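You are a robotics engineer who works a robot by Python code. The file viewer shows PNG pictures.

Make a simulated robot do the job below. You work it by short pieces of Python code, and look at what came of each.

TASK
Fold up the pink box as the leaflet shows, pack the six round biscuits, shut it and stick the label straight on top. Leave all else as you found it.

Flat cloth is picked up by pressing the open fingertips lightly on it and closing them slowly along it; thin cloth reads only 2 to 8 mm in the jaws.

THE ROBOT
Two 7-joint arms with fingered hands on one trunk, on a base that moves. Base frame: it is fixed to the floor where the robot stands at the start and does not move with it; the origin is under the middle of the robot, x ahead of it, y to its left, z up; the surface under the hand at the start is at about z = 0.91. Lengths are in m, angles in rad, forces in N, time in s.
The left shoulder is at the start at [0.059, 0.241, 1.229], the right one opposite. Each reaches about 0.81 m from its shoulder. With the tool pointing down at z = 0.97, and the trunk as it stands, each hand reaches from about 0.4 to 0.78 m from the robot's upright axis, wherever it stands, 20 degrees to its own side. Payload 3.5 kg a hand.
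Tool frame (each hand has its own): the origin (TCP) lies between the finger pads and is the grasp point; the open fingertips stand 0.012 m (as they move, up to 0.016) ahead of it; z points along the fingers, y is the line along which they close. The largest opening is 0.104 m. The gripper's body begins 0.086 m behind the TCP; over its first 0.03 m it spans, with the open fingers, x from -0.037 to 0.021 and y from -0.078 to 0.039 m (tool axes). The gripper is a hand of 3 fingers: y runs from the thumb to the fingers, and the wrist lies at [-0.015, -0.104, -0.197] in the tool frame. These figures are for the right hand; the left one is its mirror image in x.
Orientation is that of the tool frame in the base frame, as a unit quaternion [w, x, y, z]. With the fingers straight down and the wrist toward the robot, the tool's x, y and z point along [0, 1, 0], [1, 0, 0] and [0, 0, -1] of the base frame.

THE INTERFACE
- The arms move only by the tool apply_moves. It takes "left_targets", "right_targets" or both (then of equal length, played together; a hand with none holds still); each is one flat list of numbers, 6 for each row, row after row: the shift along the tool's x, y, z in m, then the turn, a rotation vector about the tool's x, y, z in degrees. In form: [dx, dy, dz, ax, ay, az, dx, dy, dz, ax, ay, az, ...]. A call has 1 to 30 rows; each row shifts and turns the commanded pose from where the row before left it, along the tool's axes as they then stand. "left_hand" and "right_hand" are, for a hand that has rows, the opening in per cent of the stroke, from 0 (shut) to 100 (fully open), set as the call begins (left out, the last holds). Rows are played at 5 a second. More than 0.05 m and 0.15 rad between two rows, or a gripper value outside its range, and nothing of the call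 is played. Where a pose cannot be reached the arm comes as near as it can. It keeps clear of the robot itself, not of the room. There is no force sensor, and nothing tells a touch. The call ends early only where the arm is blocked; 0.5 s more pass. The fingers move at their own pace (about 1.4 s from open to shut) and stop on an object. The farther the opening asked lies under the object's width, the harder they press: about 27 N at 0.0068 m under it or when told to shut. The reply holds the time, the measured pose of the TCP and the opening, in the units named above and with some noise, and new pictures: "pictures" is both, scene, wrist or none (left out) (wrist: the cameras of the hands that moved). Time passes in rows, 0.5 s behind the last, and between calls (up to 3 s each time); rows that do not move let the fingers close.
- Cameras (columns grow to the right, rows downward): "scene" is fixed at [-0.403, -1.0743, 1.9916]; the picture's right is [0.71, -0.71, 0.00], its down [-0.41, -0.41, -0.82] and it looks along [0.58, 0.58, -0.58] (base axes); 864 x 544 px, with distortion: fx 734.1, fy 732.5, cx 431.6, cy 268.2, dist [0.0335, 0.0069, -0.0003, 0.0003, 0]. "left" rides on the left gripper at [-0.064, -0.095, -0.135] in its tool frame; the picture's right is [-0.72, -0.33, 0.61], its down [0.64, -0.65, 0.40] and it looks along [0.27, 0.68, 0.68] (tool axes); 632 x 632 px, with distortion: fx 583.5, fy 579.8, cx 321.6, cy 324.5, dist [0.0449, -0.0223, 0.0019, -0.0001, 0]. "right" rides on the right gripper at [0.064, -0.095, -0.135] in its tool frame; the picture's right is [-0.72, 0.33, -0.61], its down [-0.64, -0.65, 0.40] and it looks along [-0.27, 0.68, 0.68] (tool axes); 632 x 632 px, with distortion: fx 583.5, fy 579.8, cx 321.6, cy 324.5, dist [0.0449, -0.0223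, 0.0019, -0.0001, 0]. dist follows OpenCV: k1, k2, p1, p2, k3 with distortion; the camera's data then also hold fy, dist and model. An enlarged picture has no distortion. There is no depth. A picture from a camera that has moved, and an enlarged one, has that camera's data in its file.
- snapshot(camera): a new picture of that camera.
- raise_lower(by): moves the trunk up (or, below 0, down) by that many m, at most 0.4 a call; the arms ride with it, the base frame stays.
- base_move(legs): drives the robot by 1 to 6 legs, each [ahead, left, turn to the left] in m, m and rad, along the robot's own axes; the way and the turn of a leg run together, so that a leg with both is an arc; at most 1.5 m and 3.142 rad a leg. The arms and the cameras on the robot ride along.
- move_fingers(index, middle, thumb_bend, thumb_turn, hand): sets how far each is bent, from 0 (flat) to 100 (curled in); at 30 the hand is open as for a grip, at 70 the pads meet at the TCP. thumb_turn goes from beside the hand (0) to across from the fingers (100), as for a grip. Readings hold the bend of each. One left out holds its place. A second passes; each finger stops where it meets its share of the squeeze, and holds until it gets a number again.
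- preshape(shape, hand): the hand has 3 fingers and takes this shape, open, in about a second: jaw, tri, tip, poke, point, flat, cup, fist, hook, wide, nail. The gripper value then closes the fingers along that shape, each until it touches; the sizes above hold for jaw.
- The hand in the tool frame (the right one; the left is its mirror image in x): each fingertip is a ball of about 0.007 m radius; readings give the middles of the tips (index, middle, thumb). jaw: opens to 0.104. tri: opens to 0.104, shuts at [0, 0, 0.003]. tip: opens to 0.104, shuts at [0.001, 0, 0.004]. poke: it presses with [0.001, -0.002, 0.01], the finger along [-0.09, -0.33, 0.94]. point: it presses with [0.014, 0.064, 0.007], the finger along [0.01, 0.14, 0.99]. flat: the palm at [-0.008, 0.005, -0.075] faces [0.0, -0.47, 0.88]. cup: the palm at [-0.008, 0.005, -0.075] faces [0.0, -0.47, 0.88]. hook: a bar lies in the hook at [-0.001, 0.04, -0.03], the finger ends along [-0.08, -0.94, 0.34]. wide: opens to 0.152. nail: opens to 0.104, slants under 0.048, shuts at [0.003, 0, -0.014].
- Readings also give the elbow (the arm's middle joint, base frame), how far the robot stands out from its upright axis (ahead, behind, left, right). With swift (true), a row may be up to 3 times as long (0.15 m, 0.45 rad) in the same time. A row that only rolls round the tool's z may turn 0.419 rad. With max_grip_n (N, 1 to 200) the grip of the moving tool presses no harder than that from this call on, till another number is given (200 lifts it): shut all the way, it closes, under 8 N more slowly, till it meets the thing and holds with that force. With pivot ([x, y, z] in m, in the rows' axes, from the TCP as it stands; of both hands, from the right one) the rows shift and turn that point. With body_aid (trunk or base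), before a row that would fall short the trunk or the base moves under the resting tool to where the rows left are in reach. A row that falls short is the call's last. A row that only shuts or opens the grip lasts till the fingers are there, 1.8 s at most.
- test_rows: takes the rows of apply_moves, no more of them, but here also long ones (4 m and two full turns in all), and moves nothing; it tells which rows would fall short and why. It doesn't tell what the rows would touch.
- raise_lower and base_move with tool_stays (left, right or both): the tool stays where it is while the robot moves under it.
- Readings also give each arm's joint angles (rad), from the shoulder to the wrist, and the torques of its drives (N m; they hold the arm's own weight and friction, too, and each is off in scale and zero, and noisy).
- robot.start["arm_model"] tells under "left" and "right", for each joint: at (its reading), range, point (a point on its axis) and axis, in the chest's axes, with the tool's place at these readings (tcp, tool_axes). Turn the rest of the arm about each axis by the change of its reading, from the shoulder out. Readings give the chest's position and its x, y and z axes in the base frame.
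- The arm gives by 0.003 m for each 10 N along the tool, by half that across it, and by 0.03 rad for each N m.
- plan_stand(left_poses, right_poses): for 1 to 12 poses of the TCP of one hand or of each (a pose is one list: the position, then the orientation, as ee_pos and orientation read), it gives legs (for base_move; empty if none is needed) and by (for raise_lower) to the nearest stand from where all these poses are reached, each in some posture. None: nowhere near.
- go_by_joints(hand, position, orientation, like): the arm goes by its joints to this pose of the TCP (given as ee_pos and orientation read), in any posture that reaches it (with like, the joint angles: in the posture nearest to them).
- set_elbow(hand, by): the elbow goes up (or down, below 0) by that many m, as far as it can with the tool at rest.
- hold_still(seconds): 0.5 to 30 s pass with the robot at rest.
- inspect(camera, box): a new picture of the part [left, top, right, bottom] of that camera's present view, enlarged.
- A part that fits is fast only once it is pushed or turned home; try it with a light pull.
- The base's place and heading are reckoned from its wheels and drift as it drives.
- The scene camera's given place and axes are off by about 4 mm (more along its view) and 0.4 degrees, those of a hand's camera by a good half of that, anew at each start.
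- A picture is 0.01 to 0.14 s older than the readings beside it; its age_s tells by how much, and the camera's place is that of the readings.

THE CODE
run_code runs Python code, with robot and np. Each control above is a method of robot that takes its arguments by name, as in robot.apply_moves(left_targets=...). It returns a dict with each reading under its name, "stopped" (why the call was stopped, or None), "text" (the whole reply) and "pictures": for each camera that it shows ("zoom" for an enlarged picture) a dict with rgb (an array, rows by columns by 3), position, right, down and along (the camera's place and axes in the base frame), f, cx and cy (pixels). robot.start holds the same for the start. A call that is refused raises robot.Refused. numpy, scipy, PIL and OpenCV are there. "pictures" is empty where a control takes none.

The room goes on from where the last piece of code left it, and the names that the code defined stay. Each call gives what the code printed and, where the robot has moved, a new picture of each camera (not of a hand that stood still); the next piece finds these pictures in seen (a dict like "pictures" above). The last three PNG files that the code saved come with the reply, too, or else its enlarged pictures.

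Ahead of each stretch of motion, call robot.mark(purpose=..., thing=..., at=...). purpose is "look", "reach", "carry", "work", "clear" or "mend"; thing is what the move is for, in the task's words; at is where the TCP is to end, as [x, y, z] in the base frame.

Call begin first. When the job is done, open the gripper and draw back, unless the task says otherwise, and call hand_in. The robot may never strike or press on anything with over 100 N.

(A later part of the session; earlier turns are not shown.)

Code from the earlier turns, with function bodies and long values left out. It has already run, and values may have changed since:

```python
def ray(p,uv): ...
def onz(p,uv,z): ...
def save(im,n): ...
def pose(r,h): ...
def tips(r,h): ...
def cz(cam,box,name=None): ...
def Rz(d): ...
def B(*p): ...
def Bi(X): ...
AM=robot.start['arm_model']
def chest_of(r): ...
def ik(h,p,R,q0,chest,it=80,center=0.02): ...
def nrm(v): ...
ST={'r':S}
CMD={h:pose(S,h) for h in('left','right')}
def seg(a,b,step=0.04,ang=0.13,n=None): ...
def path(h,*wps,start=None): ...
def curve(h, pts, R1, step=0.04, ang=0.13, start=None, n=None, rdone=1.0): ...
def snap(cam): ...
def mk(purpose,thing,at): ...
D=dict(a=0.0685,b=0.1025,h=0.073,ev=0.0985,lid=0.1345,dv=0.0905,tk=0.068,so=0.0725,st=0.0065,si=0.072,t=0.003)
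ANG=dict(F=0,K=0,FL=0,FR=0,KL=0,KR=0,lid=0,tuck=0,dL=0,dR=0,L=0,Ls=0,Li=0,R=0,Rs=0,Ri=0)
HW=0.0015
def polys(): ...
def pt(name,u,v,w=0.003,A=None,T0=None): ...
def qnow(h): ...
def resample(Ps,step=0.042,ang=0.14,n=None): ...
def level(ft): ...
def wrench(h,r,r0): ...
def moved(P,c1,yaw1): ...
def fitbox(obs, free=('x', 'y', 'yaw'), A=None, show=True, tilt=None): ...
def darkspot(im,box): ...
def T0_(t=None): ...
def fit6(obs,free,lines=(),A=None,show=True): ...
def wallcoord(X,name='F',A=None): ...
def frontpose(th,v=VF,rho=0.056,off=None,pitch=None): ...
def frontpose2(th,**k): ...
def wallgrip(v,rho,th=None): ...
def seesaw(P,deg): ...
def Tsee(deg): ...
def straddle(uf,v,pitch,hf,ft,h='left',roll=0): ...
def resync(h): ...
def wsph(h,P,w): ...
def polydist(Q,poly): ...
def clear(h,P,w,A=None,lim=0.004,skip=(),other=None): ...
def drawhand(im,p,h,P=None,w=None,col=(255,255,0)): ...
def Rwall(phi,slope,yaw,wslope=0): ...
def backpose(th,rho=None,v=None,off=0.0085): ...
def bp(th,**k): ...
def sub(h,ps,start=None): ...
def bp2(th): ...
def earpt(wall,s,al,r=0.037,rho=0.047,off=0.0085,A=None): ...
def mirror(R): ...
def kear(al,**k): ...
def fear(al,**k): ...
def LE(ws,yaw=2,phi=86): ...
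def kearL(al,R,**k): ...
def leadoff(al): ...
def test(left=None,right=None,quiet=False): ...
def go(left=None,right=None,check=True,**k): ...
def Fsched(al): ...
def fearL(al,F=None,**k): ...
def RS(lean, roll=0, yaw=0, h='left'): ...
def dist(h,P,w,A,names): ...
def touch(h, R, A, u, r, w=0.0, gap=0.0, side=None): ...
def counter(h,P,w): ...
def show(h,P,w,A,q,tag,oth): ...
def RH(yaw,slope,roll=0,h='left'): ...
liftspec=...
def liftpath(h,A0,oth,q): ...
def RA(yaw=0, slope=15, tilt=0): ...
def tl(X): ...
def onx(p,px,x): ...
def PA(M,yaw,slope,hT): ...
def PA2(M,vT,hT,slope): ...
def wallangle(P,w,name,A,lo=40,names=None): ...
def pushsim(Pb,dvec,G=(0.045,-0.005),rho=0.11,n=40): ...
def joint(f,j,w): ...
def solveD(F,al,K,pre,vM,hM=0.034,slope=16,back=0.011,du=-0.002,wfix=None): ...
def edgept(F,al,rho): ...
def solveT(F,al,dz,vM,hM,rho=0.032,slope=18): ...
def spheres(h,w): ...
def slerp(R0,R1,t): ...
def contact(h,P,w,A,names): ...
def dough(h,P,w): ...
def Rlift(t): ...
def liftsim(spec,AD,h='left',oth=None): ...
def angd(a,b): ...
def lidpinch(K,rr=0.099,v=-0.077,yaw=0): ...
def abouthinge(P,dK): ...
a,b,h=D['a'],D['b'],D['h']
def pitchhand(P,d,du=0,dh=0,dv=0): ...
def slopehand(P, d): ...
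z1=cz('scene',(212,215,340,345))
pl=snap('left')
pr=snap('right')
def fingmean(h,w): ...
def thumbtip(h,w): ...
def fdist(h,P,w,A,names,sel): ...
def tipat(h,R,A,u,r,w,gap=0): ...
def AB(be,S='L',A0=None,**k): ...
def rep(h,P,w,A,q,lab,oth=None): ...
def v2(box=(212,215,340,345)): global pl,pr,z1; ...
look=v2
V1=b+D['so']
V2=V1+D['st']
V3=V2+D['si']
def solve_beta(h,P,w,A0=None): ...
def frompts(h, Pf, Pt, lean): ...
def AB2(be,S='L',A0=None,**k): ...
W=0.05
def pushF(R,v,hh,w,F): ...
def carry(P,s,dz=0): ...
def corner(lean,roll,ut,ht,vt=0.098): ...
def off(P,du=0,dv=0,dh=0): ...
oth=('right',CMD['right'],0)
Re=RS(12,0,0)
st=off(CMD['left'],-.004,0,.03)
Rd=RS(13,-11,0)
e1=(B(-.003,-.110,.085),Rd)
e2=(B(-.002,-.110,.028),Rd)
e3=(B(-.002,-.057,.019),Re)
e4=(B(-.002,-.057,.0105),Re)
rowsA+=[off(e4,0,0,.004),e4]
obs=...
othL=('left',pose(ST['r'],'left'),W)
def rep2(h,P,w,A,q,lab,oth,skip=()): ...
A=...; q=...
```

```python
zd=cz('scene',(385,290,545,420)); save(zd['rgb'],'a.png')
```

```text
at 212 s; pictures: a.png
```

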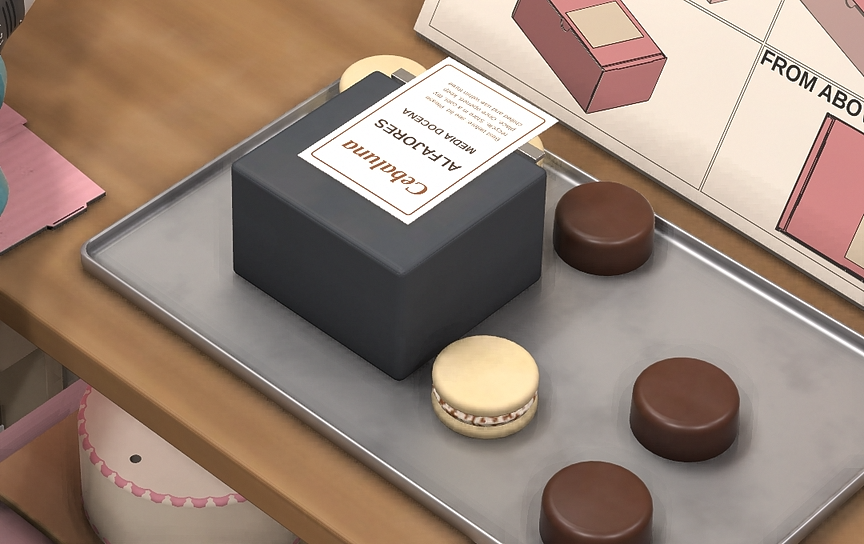

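```python
zt=0.9125
bl=onz(zd,(234,272),zt); bf=onz(zd,(398,381),zt); br=onz(zd,(541,281),zt); print(bl,bf,br)
def topz(p,px,xy):
    o,d=ray(p,px); t=((xy[:2]-o[:2])@d[:2])/(d[:2]@d[:2]); return o+d*t
print(topz(zd,(232,167),bl),topz(zd,(402,274),bf),topz(zd,(547,172),br))
print([np.round(onz(zd,p,0.983),4) for p in[(232,167),(402,274),(547,172),(376,70)]])
print('label',[np.round(onz(zd,p,0.984),4) for p in[(298,155),(410,224),(558,119),(447,57)]])
DISP=np.array([[0.415,-0.335,0.9],[0.56,-0.205,0.99]])
def boxdist(h,P,w,BB):
    n,X,r_=wsph(h,P,w); d=np.linalg.norm(np.maximum(np.maximum(BB[0]-X,X-BB[1]),0),axis=1)-r_; i=d.argmin(); return n[i],round(d[i]*1000)
G0=CMD['right']; wr=0.03
def yawhand(P,d): return (P[0],Rz(d)@P[1])
k1=yawhand(off(G0,.002,-.035,.002),-5); k2=yawhand(off(G0,-.002,-.082,.004),-20)
A0=dict(ANG,R=0); Rl=RS(86,0,0,'right'); Pl,d,g=touch('right',Rl,A0,-.048,.105,gap=0.005); print(g,np.round(Bi(Pl[0]),3))
pre=off(Pl,-.04,0,-.001)
rowsR=path('right',(k1[0],k1[1],.035),(k2[0],k2[1],.035))
rowsR+=curve('right',[B(-.02,-.19,.11),B(-.13,-.21,.07),B(-.125,-.208,-.02),pre[0]],Rl,0.035,ang=0.14,start=k2)
rowsR+=seg(pre,Pl,.02)
q=ST['r']['right_joint angles']
for P in rowsR: q=rep2('right',P,wr,dict(ANG,K=87),q,boxdist('right',P,wr,DISP),othL)
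t=test(None,rowsR)
```

```text
[ 0.435  -0.2156  0.9125] [ 0.435  -0.3315  0.9125] [ 0.5408 -0.3347  0.9125]
[ 0.4349 -0.2156  0.9836] [ 0.4354 -0.332   0.9838] [ 0.5406 -0.3345  0.9861]
[array([ 0.4354, -0.2151,  0.983 ]), array([ 0.4361, -0.3314,  0.983 ]), array([ 0.5435, -0.3322,  0.983 ]), array([ 0.5442, -0.2134,  0.983 ])]
label [array([ 0.4646, -0.2333,  0.984 ]), array([ 0.465 , -0.3101,  0.984 ]), array([ 0.5788, -0.3096,  0.984 ]), array([ 0.5777, -0.2337,  0.984 ])]
(np.float64(0.0050977663255079644), 'Ri', 'mDIP') [-0.048 -0.208 -0.028]
('wrist', 77) [ 0.074 -0.097  0.098] |  | q [ 0.46  0.32 -0.66  1.48  1.57 -0.14  0.41] m 0.72 e 0.000 elb [ 0.07 -0.28  1.02] wr [ 0.31 -0.14  1.  ]
('flange', 78) [ 0.075 -0.114  0.099] |  | q [ 0.44  0.37 -0.67  1.52  1.35 -0.09  0.67] m 0.77 e 0.000 elb [ 0.06 -0.29  1.02] wr [ 0.3  -0.15  1.  ]
('flange', 81) [ 0.073 -0.13   0.1  ] |  | q [ 0.3   0.26 -0.47  1.6   1.01 -0.19  0.83] m 0.66 e 0.000 elb [ 0.03 -0.27  1.  ] wr [ 0.28 -0.15  1.  ]
('flange', 86) [ 0.072 -0.145  0.101] |  | q [ 0.22  0.18 -0.36  1.66  0.79 -0.22  0.95] m 0.59 e 0.000 elb [ 0.01 -0.25  0.99] wr [ 0.27 -0.15  1.  ]
('palm', 76) [ 0.071 -0.161  0.101] |  | q [ 0.15  0.12 -0.28  1.71  0.59 -0.23  1.06] m 0.52 e 0.000 elb [-0.01 -0.23  0.98] wr [ 0.25 -0.15  1.01]
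('palm', 75) [ 0.059 -0.165  0.102] |  | q [ 0.13  0.17 -0.31  1.77  0.48 -0.22  1.07] m 0.57 e 0.000 elb [-0.02 -0.24  0.98] wr [ 0.24 -0.15  1.01]
('palm', 77) [ 0.047 -0.168  0.102] |  | q [ 0.1   0.21 -0.33  1.82  0.39 -0.21  1.06] m 0.61 e 0.000 elb [-0.03 -0.26  0.98] wr [ 0.23 -0.16  1.01]
('palm', 83) [ 0.035 -0.172  0.102] |  | q [ 0.07  0.25 -0.34  1.87  0.31 -0.2   1.03] m 0.65 e 0.000 elb [-0.04 -0.27  0.99] wr [ 0.22 -0.16  1.01]
('palm', 92) [ 0.023 -0.175  0.101] |  | q [ 0.04  0.29 -0.36  1.91  0.23 -0.19  0.99] m 0.60 e 0.000 elb [-0.05 -0.28  0.99] wr [ 0.21 -0.17  1.02]
('palm', 102) [ 0.011 -0.178  0.099] |  | q [ 0.01  0.32 -0.37  1.95  0.15 -0.18  0.94] m 0.56 e 0.000 elb [-0.06 -0.28  0.99] wr [ 0.2  -0.17  1.02]
('palm', 114) [-0.    -0.181  0.097] |  | q [-0.02  0.35 -0.38  2.    0.07 -0.17  0.89] m 0.52 e 0.000 elb [-0.06 -0.29  0.99] wr [ 0.19 -0.17  1.02]
('mPIP', 126) [-0.012 -0.184  0.094] |  | q [-0.05  0.37 -0.38  2.03 -0.01 -0.16  0.84] m 0.48 e 0.000 elb [-0.07 -0.3   0.99] wr [ 0.17 -0.17  1.02]
('mPIP', 136) [-0.024 -0.187  0.091] |  | q [-0.09  0.39 -0.39  2.07 -0.09 -0.15  0.78] m 0.45 e 0.000 elb [-0.08 -0.31  1.  ] wr [ 0.16 -0.17  1.02]
('mPIP', 146) [-0.035 -0.19   0.087] |  | q [-0.12  0.41 -0.4   2.09 -0.17 -0.13  0.73] m 0.42 e 0.000 elb [-0.09 -0.31  1.  ] wr [ 0.15 -0.18  1.02]
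('mDIP', 155) [-0.046 -0.192  0.082] |  | q [-0.16  0.43 -0.4   2.12 -0.26 -0.12  0.67] m 0.39 e 0.000 elb [-0.1  -0.32  1.  ] wr [ 0.14 -0.18  1.01]
('mtip', 162) [-0.057 -0.195  0.076] |  | q [-0.2   0.44 -0.41  2.14 -0.35 -0.1   0.61] m 0.38 e 0.000 elb [-0.11 -0.32  1.01] wr [ 0.13 -0.18  1.01]
('mtip', 169) [-0.067 -0.197  0.07 ] |  | q [-0.24  0.44 -0.41  2.15 -0.44 -0.08  0.54] m 0.36 e 0.000 elb [-0.12 -0.32  1.01] wr [ 0.12 -0.18  1.01]
('mtip', 176) [-0.077 -0.199  0.062] |  | q [-0.28  0.44 -0.41  2.15 -0.53 -0.05  0.47] m 0.36 e 0.000 elb [-0.14 -0.32  1.01] wr [ 0.1  -0.17  1.  ]
('mtip', 182) [-0.085 -0.201  0.054] |  | q [-0.32  0.43 -0.4   2.15 -0.61 -0.02  0.39] m 0.36 e 0.000 elb [-0.15 -0.32  1.01] wr [ 0.09 -0.17  1.  ]
('ttip', 185) [-0.093 -0.203  0.045] |  | q [-0.36  0.41 -0.39  2.14 -0.69  0.02  0.3 ] m 0.37 e 0.000 elb [-0.16 -0.31  1.01] wr [ 0.08 -0.17  0.99]
('ttip', 187) [-0.1   -0.204  0.034] |  | q [-0.39  0.38 -0.38  2.12 -0.75  0.07  0.19] m 0.40 e 0.000 elb [-0.17 -0.3   1.01] wr [ 0.08 -0.17  0.98]
('ttip', 189) [-0.105 -0.206  0.023] |  | q [-0.42  0.35 -0.37  2.09 -0.79  0.11  0.05] m 0.43 e 0.000 elb [-0.18 -0.29  1.01] wr [ 0.07 -0.17  0.97]
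('ttip', 189) [-0.108 -0.207  0.011] |  | q [-0.43  0.31 -0.35  2.04 -0.8   0.16 -0.1 ] m 0.47 e 0.000 elb [-0.18 -0.28  1.01] wr [ 0.07 -0.17  0.95]
('ttip', 187) [-0.108 -0.207 -0.001] |  | q [-0.44  0.29 -0.35  1.99 -0.78  0.2  -0.28] m 0.52 e 0.000 elb [-0.18 -0.28  1.01] wr [ 0.06 -0.16  0.94]
('ttip', 184) [-0.106 -0.208 -0.013] |  | q [-0.42  0.27 -0.35  1.94 -0.75  0.23 -0.46] m 0.58 e 0.000 elb [-0.18 -0.27  1.01] wr [ 0.06 -0.16  0.93]
('ttip', 178) [-0.099 -0.208 -0.023] |  | q [-0.39  0.25 -0.35  1.88 -0.72  0.24 -0.63] m 0.63 e 0.000 elb [-0.17 -0.27  1.  ] wr [ 0.07 -0.16  0.92]
('ttip', 170) [-0.088 -0.208 -0.029] |  | q [-0.35  0.25 -0.36  1.83 -0.7   0.24 -0.79] m 0.65 e 0.000 elb [-0.16 -0.26  1.  ] wr [ 0.08 -0.16  0.91]
('ttip', 159) [-0.075 -0.208 -0.029] |  | q [-0.3   0.27 -0.39  1.81 -0.64  0.21 -0.82] m 0.67 e 0.000 elb [-0.15 -0.27  1.  ] wr [ 0.09 -0.16  0.91]
('ttip', 150) [-0.061 -0.208 -0.029] | R/mDIP 7; Rs/mDIP 8; Ri/mDIP 9 | q [-0.26  0.29 -0.41  1.78 -0.59  0.2  -0.84] m 0.69 e 0.000 elb [-0.13 -0.27  0.99] wr [ 0.11 -0.16  0.91]
('ttip', 140) [-0.048 -0.208 -0.028] | R/mDIP 4; Rs/mDIP 5; Ri/mDIP 8; table/mtip 7 | q [-0.21  0.3  -0.43  1.76 -0.54  0.18 -0.85] m 0.70 e 0.000 elb [-0.12 -0.28  0.99] wr [ 0.12 -0.16  0.91]
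30 every row is in reach
at 212 s; pictures: scene
```

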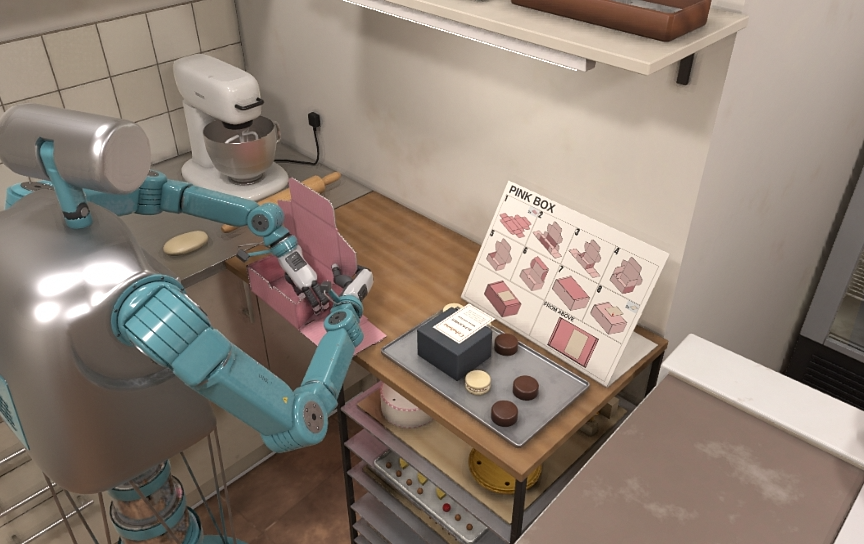

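```python
G1=off(G0,0.002,0,.0025)
print(clear('right',G1,0.06,ANG,0.01,other=othL))
mk('clear','lid of the pink box',G1[0]); r=go(None,[G1]*4,rh=32); look((222,205,350,335)); print(Bi(tips(ST['r'],'right')))
```

```text
dR/palm 10; HANDS tIP/palm 17
right p [0.4514 0.0532 1.0109] dev mm [-0.4  1.1  1.3] deg [-0.2 -0.3  0. ] w 0.0482 q [ 0.5   0.3  -0.7   1.43  1.72 -0.16  0.27] tq [12.48, -0.29, 2.49, 4.61, 0.17, 0.07, -0.1]
[[ 0.1071 -0.0768  0.1082]
 [ 0.1064 -0.0789  0.0917]
 [ 0.0422 -0.0721  0.0991]]
at 215 s; pictures: scene, right, a.png, b.png, c.png
```

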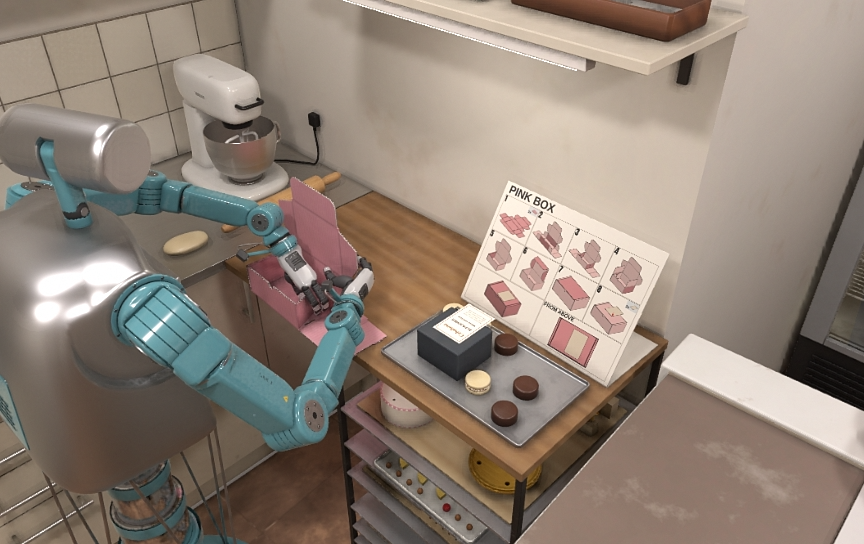

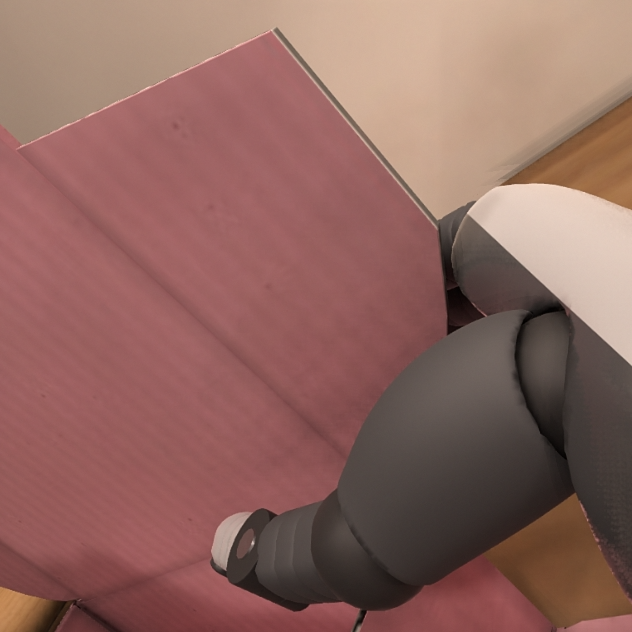

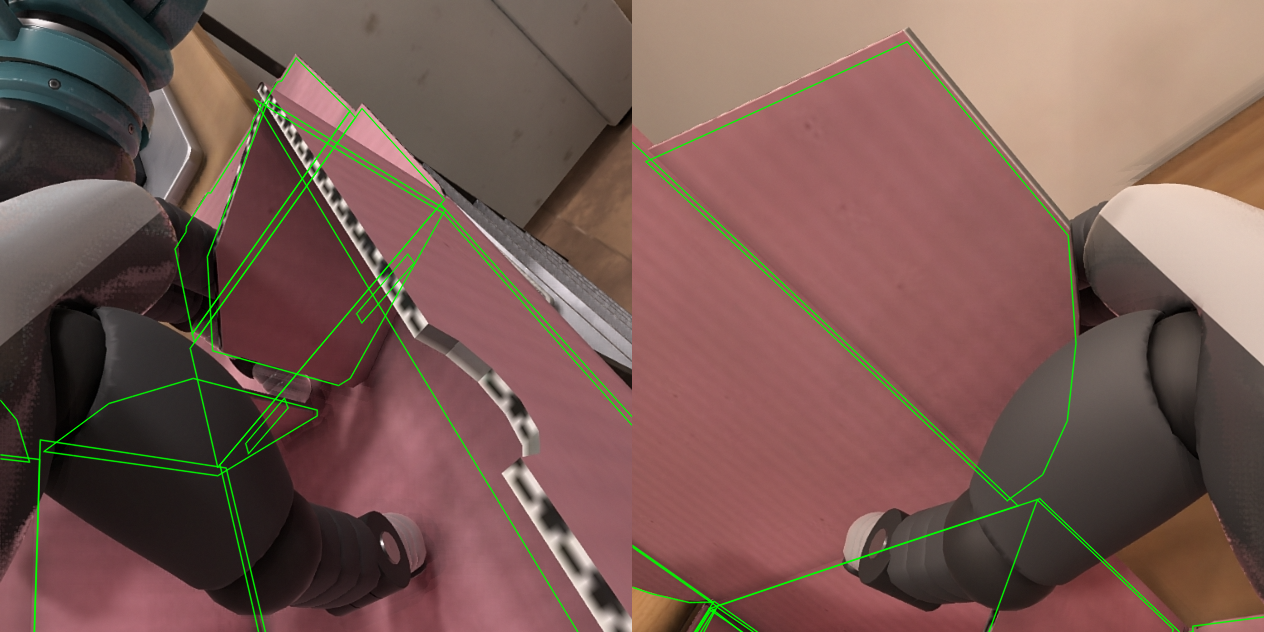

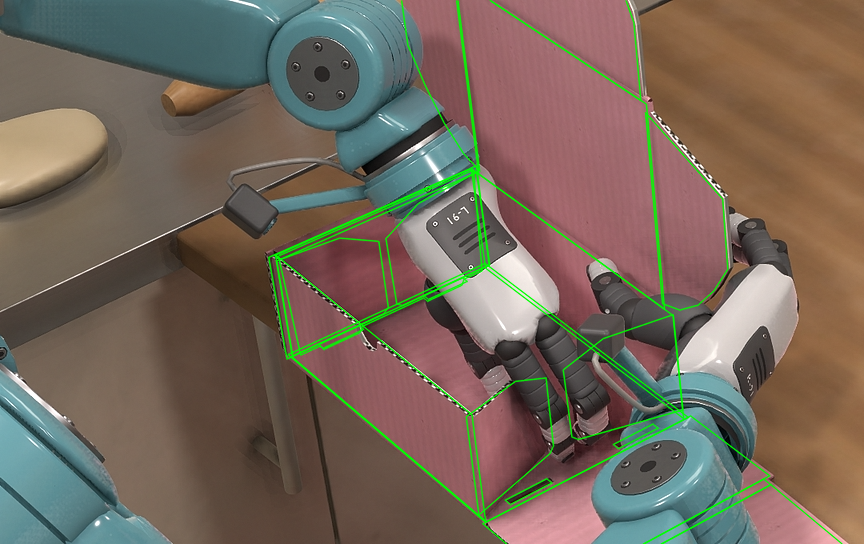

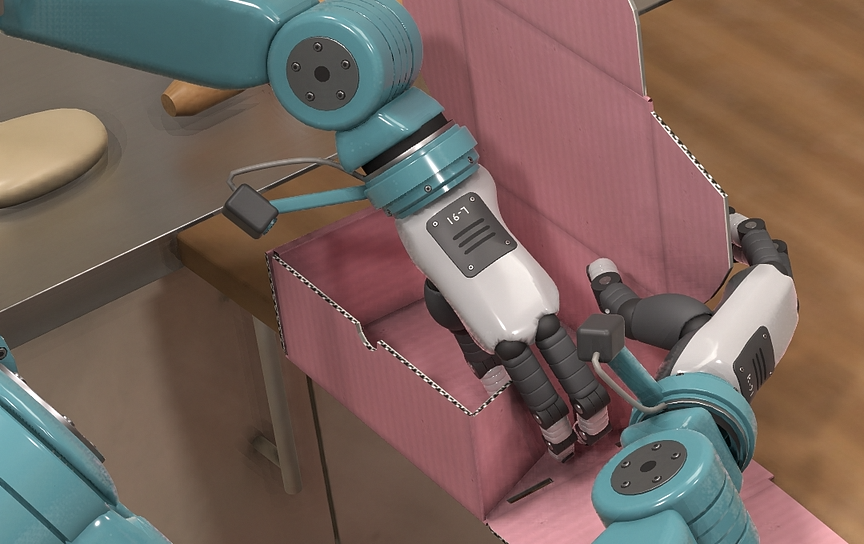

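```python
wr=0.048; ANG.update(K=89,lid=0)
def tipside(R,A,u,r,w,gap=0,h='right'):
    S='R'; s=-1; nm=S if r<D['so'] else S+'i'
    p0=pt(nm,u,s*(D['b']+r),HW,A=A); nn=nrm(pt(nm,u,s*(D['b']+r),HW-0.01,A=A)-p0); of=R@fingmean(h,w); d=0.07
    while d>0:
        g=dist(h,(p0+nn*d-of,R),w,A,[S,S+'s',S+'i'])
        if g[0]<=gap+0.0003: break
        d-=max(0.0003,min(0.01,(g[0]-gap)*0.8))
    return (p0+nn*d-of,R),d,g
G0=CMD['right']; k1=yawhand(off(G0,.006,-.035,.001),-4); k2=yawhand(off(G0,.0,-.088,.002),-18)
A0=dict(ANG,R=0); Rl=RS(84,4,0,'right'); Pl,d,g=tipside(Rl,A0,-.046,.095,wr,gap=0.005); print(g,np.round(Bi(Pl[0]),3))
pre=off(Pl,-.036,0,-.001); vl=Bi(Pl[0])[1]
rowsR=path('right',(k1[0],k1[1],.035),(k2[0],k2[1],.035))
rowsR+=curve('right',[B(-.01,-.2,.11),B(-.12,vl,.07),B(-.115,vl,-.02),pre[0]],Rl,0.035,ang=0.143,start=k2)
rowsR+=seg(pre,Pl,.02)
for P in rowsR:
    c=clear('right',P,wr,ANG,0.012,other=othL)
    if c: print(np.round(Bi(P[0]),3),c)
t=test(None,rowsR)
q=ik('right',*Pl,[-.2,.3,-.43,1.76,-.54,.18,-.85],chest_of(ST['r']))[0]; LP=[]
for L,lean,roll,u,r in [(2,84,4,-.046,.095),(12,82,6,-.045,.095),(24,76,10,-.043,.098),(36,69,14,-.04,.102),(48,61,18,-.036,.106),(62,50,23,-.028,.112),(76,38,27,-.018,.12),(88,26,30,-.008,.128)]:
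    A=dict(ANG,R=L); P,d,g=tipside(RS(lean,roll,0,'right'),A,u,r,wr); c=contact('right',P,wr,A,['R','Rs','Ri']); q=rep2('right',P,wr,A,q,(L,g[2],np.round(c[2],3),np.round(c[4],1)),othL,('R','Rs','Ri')); LP.append(P)
```

```text
(np.float64(0.005117783585568983), 'Ri', 'mDIP') [-0.05  -0.228 -0.032]
[ 0.081 -0.114  0.101] dR/ttip 12
[-0.068 -0.228 -0.032] Ri/mtip 11
[-0.05  -0.228 -0.032] R/mDIP 7; Rs/mDIP 6; Ri/mDIP 5; table/mtip 10
27 every row is in reach
(2, 'mDIP', array([-0.066, -0.187]), array([0.4, 0. , 0.9])) [-0.05  -0.229 -0.023] | table/mtip 10 | q [-0.22  0.37 -0.41  1.79 -0.42  0.21 -0.84] m 0.72 e 0.000 elb [-0.12 -0.3   1.  ] wr [ 0.12 -0.18  0.91]
(12, 'mDIP', array([-0.066, -0.19 ]), array([0.3, 0.2, 0.9])) [-0.049 -0.232 -0.01 ] | table/mtip 9 | q [-0.22  0.43 -0.43  1.85 -0.37  0.15 -0.79] m 0.66 e 0.000 elb [-0.12 -0.31  1.  ] wr [ 0.12 -0.19  0.93]
(24, 'mDIP', array([-0.065, -0.199]), array([0.6, 0.3, 0.7])) [-0.047 -0.235  0.005] | table/itip 9 | q [-0.18  0.54 -0.48  1.95 -0.28  0.03 -0.66] m 0.56 e 0.000 elb [-0.11 -0.34  1.02] wr [ 0.13 -0.2   0.96]
(36, 'mDIP', array([-0.065, -0.212]), array([0.2, 0.6, 0.8])) [-0.044 -0.236  0.024] |  | q [-0.09  0.68 -0.55  2.04 -0.17 -0.08 -0.53] m 0.47 e 0.000 elb [-0.08 -0.38  1.03] wr [ 0.14 -0.21  0.99]
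(48, 'mPIP', array([-0.064, -0.232]), array([0.7, 0.5, 0.5])) [-0.04  -0.231  0.045] |  | q [ 0.05  0.81 -0.65  2.11 -0.01 -0.18 -0.39] m 0.40 e 0.000 elb [-0.05 -0.41  1.06] wr [ 0.15 -0.21  1.03]
(62, 'mPIP', array([-0.057, -0.252]), array([0.1, 0.9, 0.5])) [-0.032 -0.212  0.074] |  | q [ 0.36  0.94 -0.86  2.15  0.28 -0.25 -0.27] m 0.36 e 0.000 elb [ 0.01 -0.43  1.1 ] wr [ 0.19 -0.21  1.07]
(76, 'iDIP', array([-0.036, -0.232]), array([0.1, 1. , 0.2])) [-0.022 -0.176  0.101] |  | q [ 0.77  0.95 -1.14  2.1   0.69 -0.27 -0.28] m 0.41 e 0.000 elb [ 0.07 -0.43  1.14] wr [ 0.23 -0.2   1.11]
(88, 'iDIP', array([-0.024, -0.245]), array([0.1, 1. , 0. ])) [-0.012 -0.148  0.115] |  | q [ 1.18  0.89 -1.5   1.96  1.46 -0.17 -0.69] m 0.56 e 0.000 elb [ 0.13 -0.42  1.19] wr [ 0.28 -0.19  1.13]
at 215 s; pictures: scene
```

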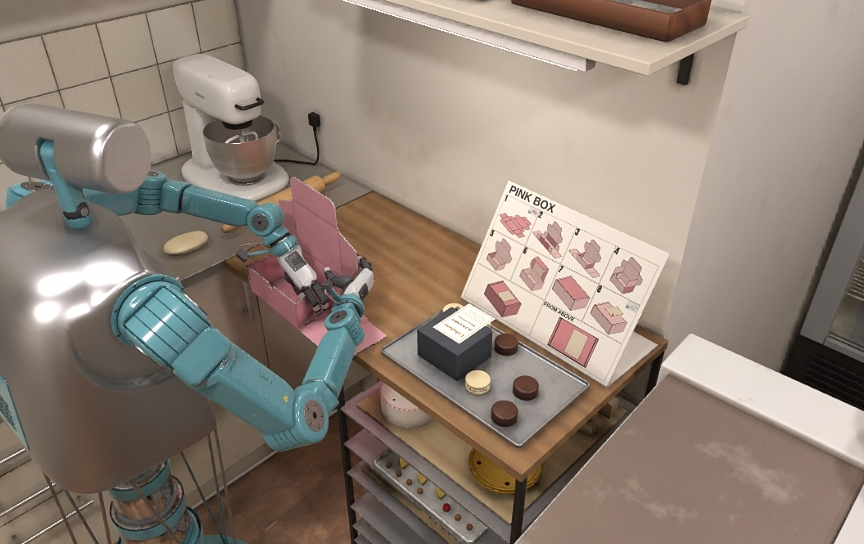

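```python
mk('reach','right side wall of the pink box',Pl[0]); r=go(None,rowsR,rh=32); look((235,235,400,375)); print(Bi(tips(ST['r'],'right')))
```

```text
right p [ 0.3186 -0.0895  0.8788] dev mm [ 0.2 -0.4  0.7] deg [-0.1 -0.3 -0.3] w 0.0482 q [ 0.49  0.79 -1.53  1.75  1.57  0.8  -2.3 ] tq [7.79, 4.4, 2.57, 3.76, -0.35, 0.28, -0.05]
[[-0.0456 -0.1955 -0.035 ]
 [-0.045  -0.1978 -0.0185]
 [-0.0471 -0.2611 -0.0328]]
at 221 s; pictures: scene, right, a.png, b.png, c.png
```

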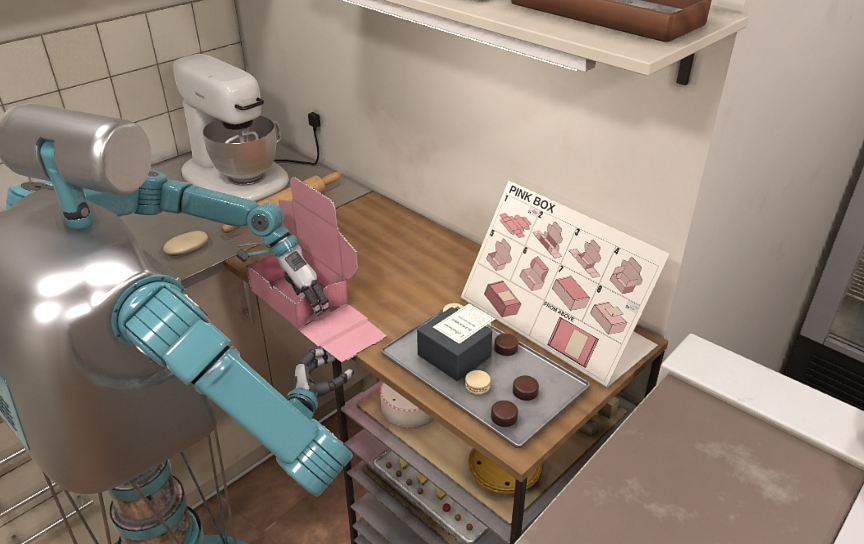

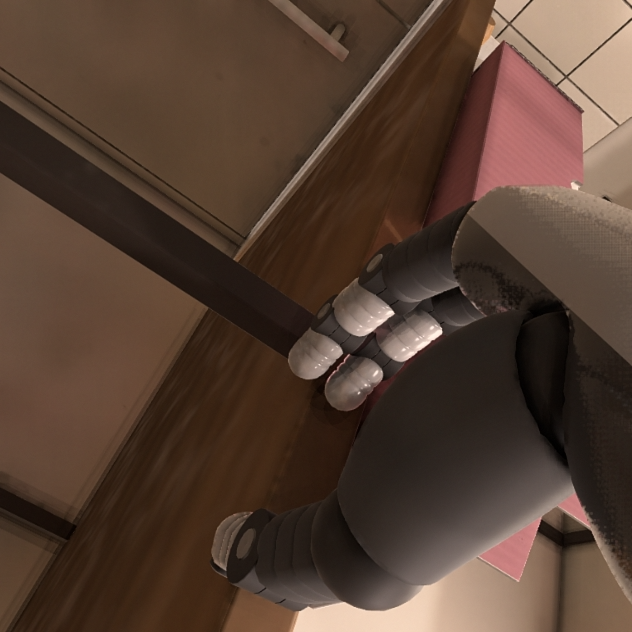

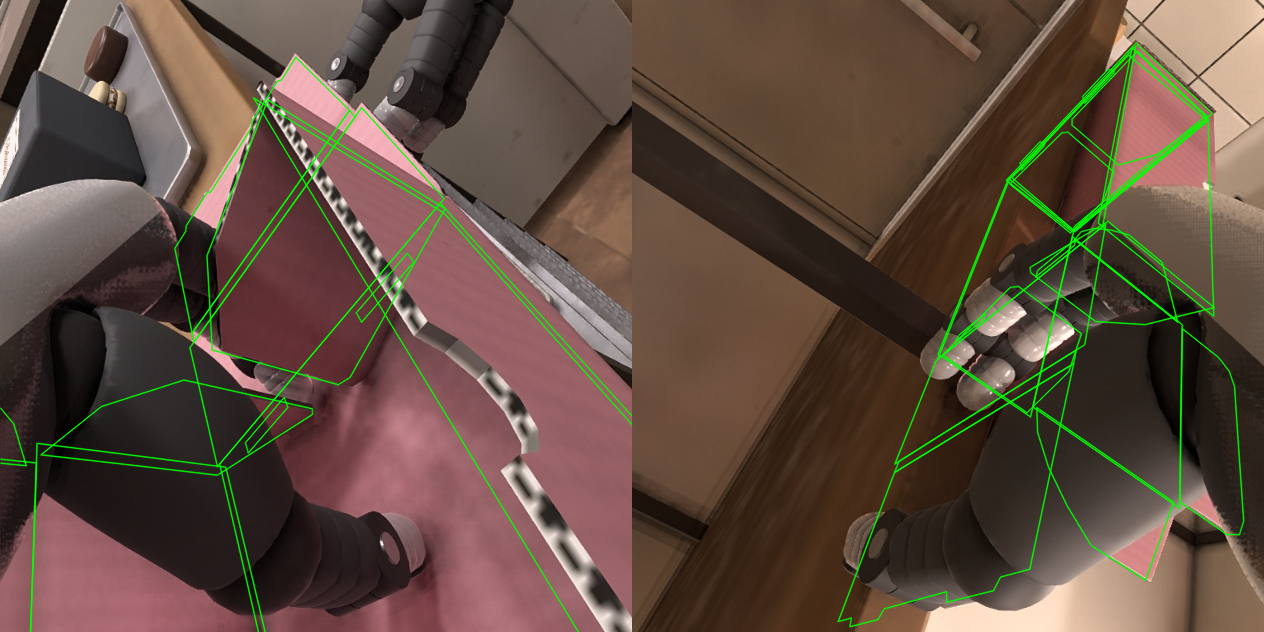

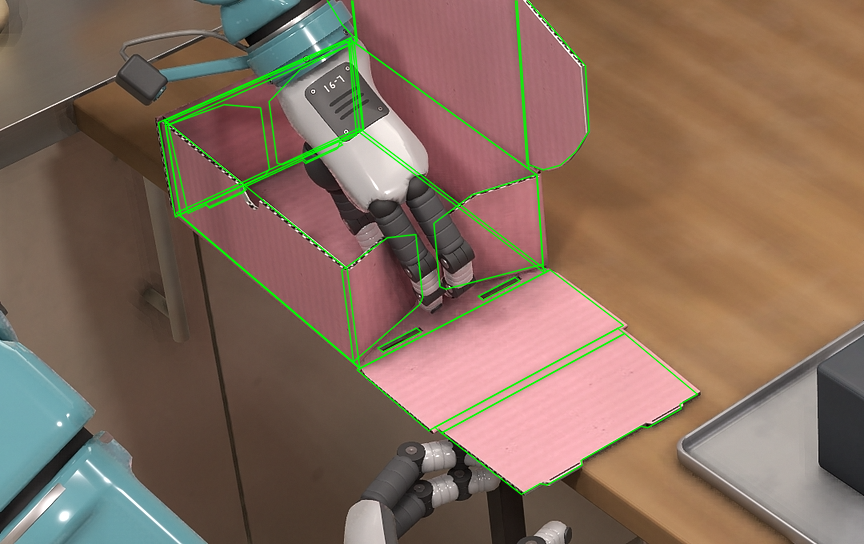

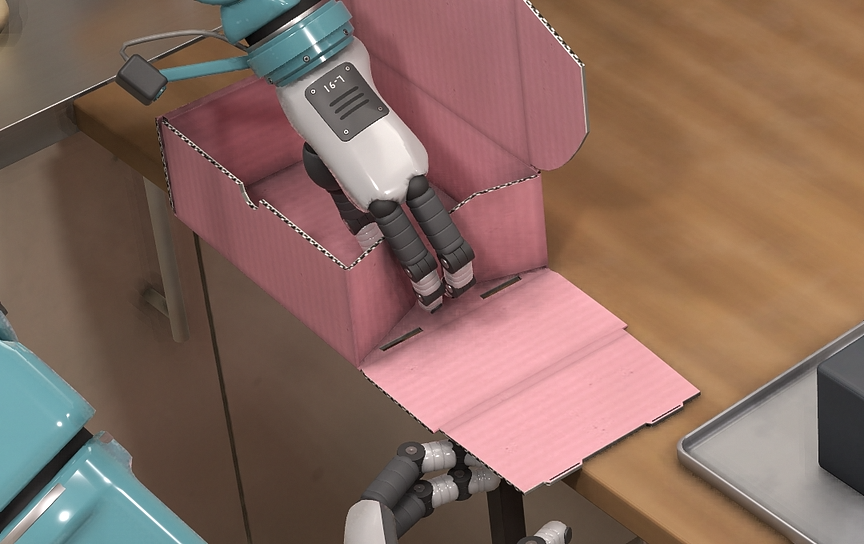

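```python
rows1=path('right',*[(P[0],P[1],0.012,0.12) for P in LP[:5]]); t=test(None,rows1)
if 'every row is in reach' in t:
    mk('work','right side wall of the pink box',LP[4][0]); r=go(None,rows1,rh=32); ANG.update(R=48); look((235,235,400,375)); print(Bi(tips(ST['r'],'right')))
```

```text
9 every row is in reach
right p [ 0.327  -0.0899  0.9554] dev mm [-0.7  2.2  0.6] deg [ 0.1 -0.4 -0. ] w 0.0486 q [ 0.66  1.03 -1.42  2.12  2.08  0.48 -2.22] tq [8.49, 4.42, 3.73, 3.27, -0.41, 0.18, 0.18]
[[-0.0402 -0.1951  0.0489]
 [-0.0332 -0.2008  0.0629]
 [-0.0386 -0.2592  0.035 ]]
at 223 s; pictures: scene, right, a.png, b.png, c.png
```

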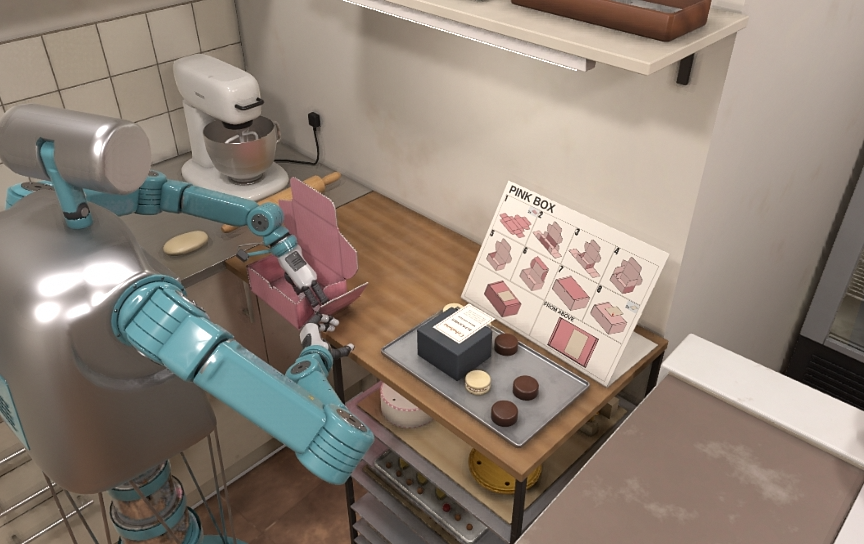

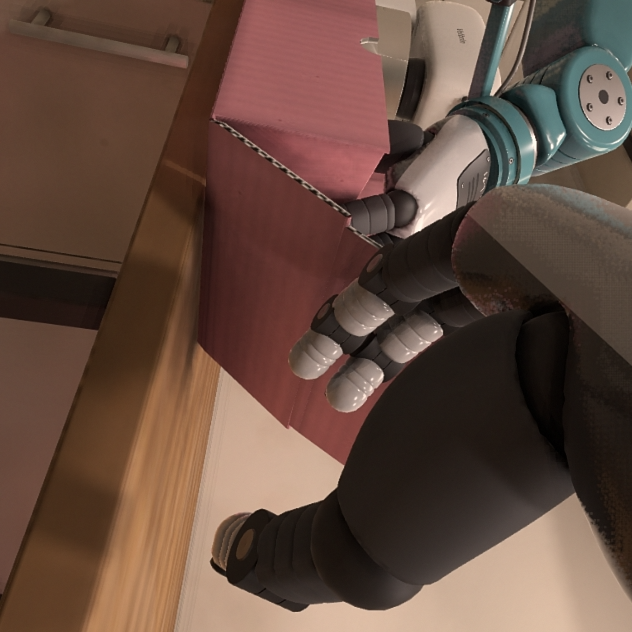

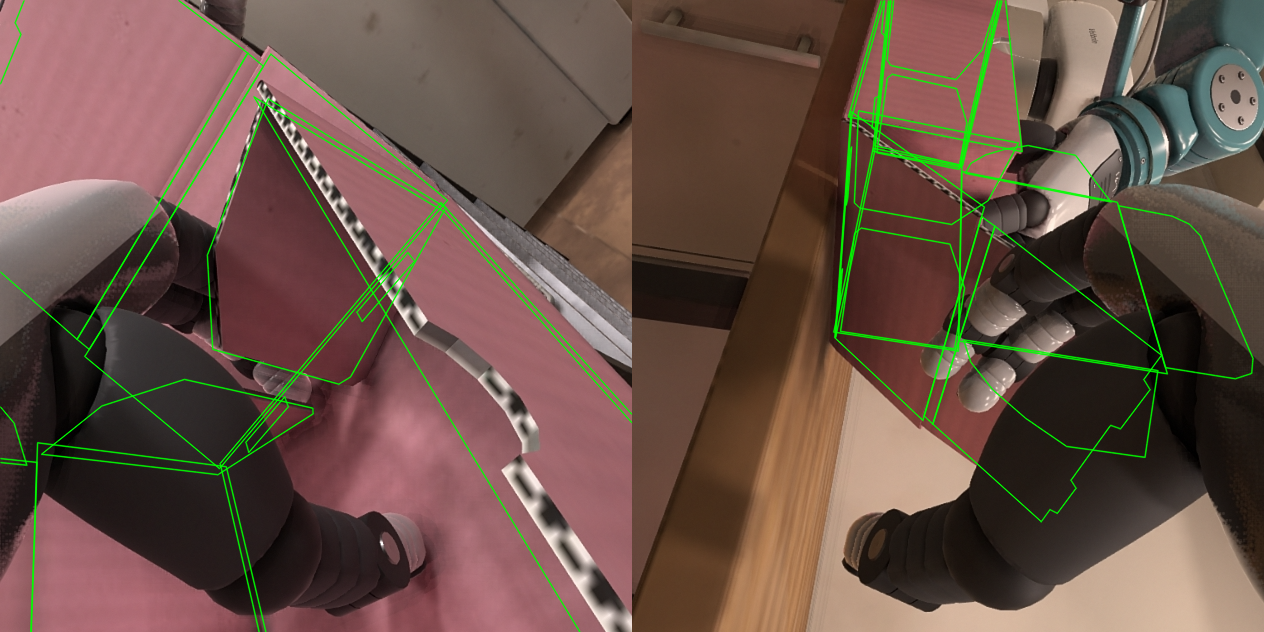

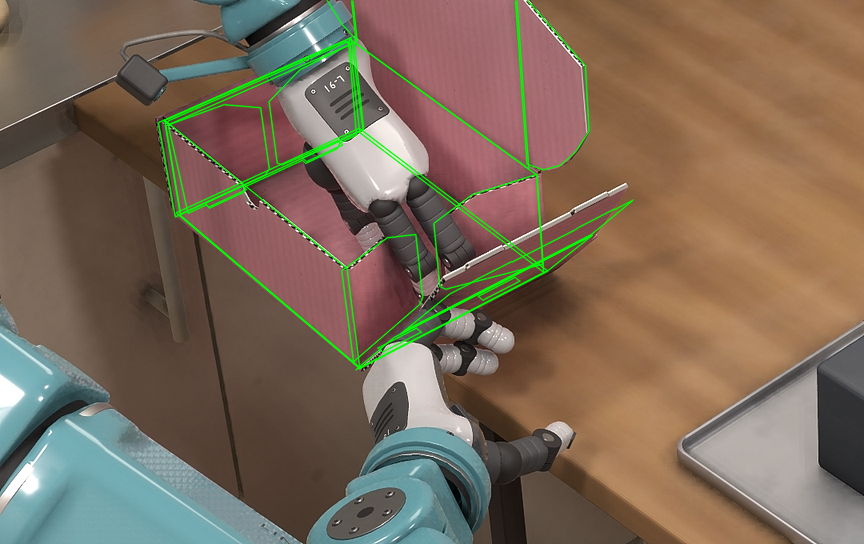

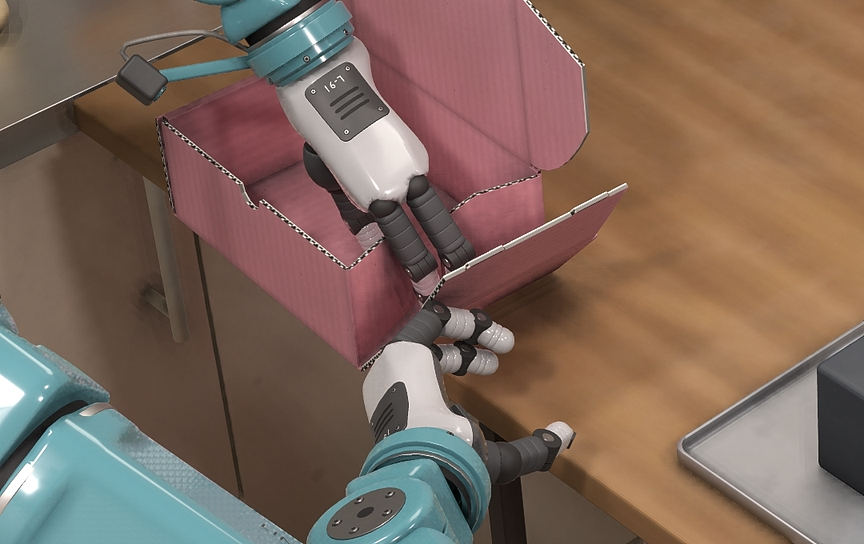

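```python
ANG.update(R=51); othR=('right',CMD['right'],wr); A=dict(ANG,FR=88,KR=88,F=87)
l1=(B(-.003,-.060,.019),Re); l2=(B(-.003,-.072,.026),Re); l3=(B(-.003,-.086,.046),Re); l4=(B(-.003,-.086,.082),Re)
Rh=RS(10,0,0); h1=(B(-.002,.043,.03),Rh); h2=(B(-.002,.043,.0112),Rh)
rowsL=[l1,l2,l3,l4]+curve('left',[B(-.003,-.07,.11),B(-.002,.043,.11),h1[0]],Rh,0.035,start=l4)+[off(h2,0,0,.006),h2]
for P in rowsL: print(np.round(Bi(P[0]),3),clear('left',P,W,A,0.008,other=othR))
t=test(rowsL)
```

```text
[-0.003 -0.06   0.019] base/itip 4; KR/mDIP -9; FR/iPIP -10; R/itip 7; table/itip 7
[-0.003 -0.072  0.026] KR/mtip -5; FR/itip -5; R/itip 2
[-0.003 -0.086  0.046] R/itip 4
[-0.003 -0.086  0.082] 
[-0.003 -0.056  0.097] 
[-0.003 -0.022  0.098] 
[-0.002  0.01   0.087] 
[-0.002  0.035  0.063] 
[-0.002  0.043  0.03 ] KL/tIP 7; FL/tIP 4; L/tIP 8; Ls/tMP 4; Li/tIP 2
[-0.002  0.043  0.017] base/itip 2; KL/tIP 6; FL/tIP 4; L/tIP 8; Ls/tMP 4; Li/tIP 2; table/itip 5
[-0.002  0.043  0.011] base/itip -4; KL/tIP 6; FL/tIP 4; L/tIP 8; Ls/tbulge 4; Li/tIP 2; table/itip -1
11 every row is in reach
at 223 s; pictures: scene
```

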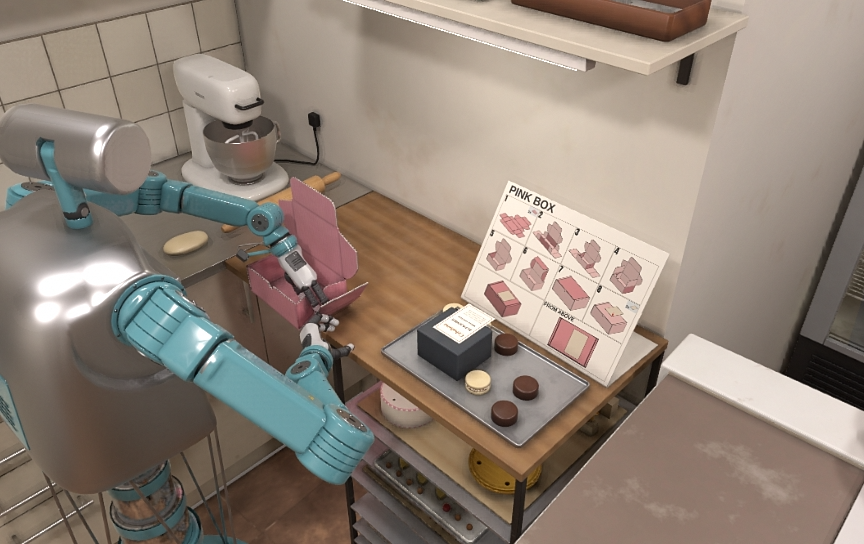

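```python
l2=(B(-.003,-.070,.026),Re); l3=(B(-.003,-.085,.047),Re); l4=(B(-.003,-.083,.085),Re)
mk('clear','right ears of the pink box',l4[0]); r=go([l1,l2,l3,l4],None,lh=48); ANG.update(FR=85,KR=85,F=87); look((235,235,400,375))
```

```text
left p [0.3705 0.0541 0.9934] dev mm [-3.5  1.1 -1.3] deg [ 0.3  0.2 -0.1] w 0.0499 q [ 1.36  0.49 -1.47  1.62  1.5  -0.9  -0.64] tq [14.31, 0.52, 6.1, 1.93, 0.29, 0.44, 0.09]
at 224 s; pictures: scene, left, a.png, b.png, c.png
```

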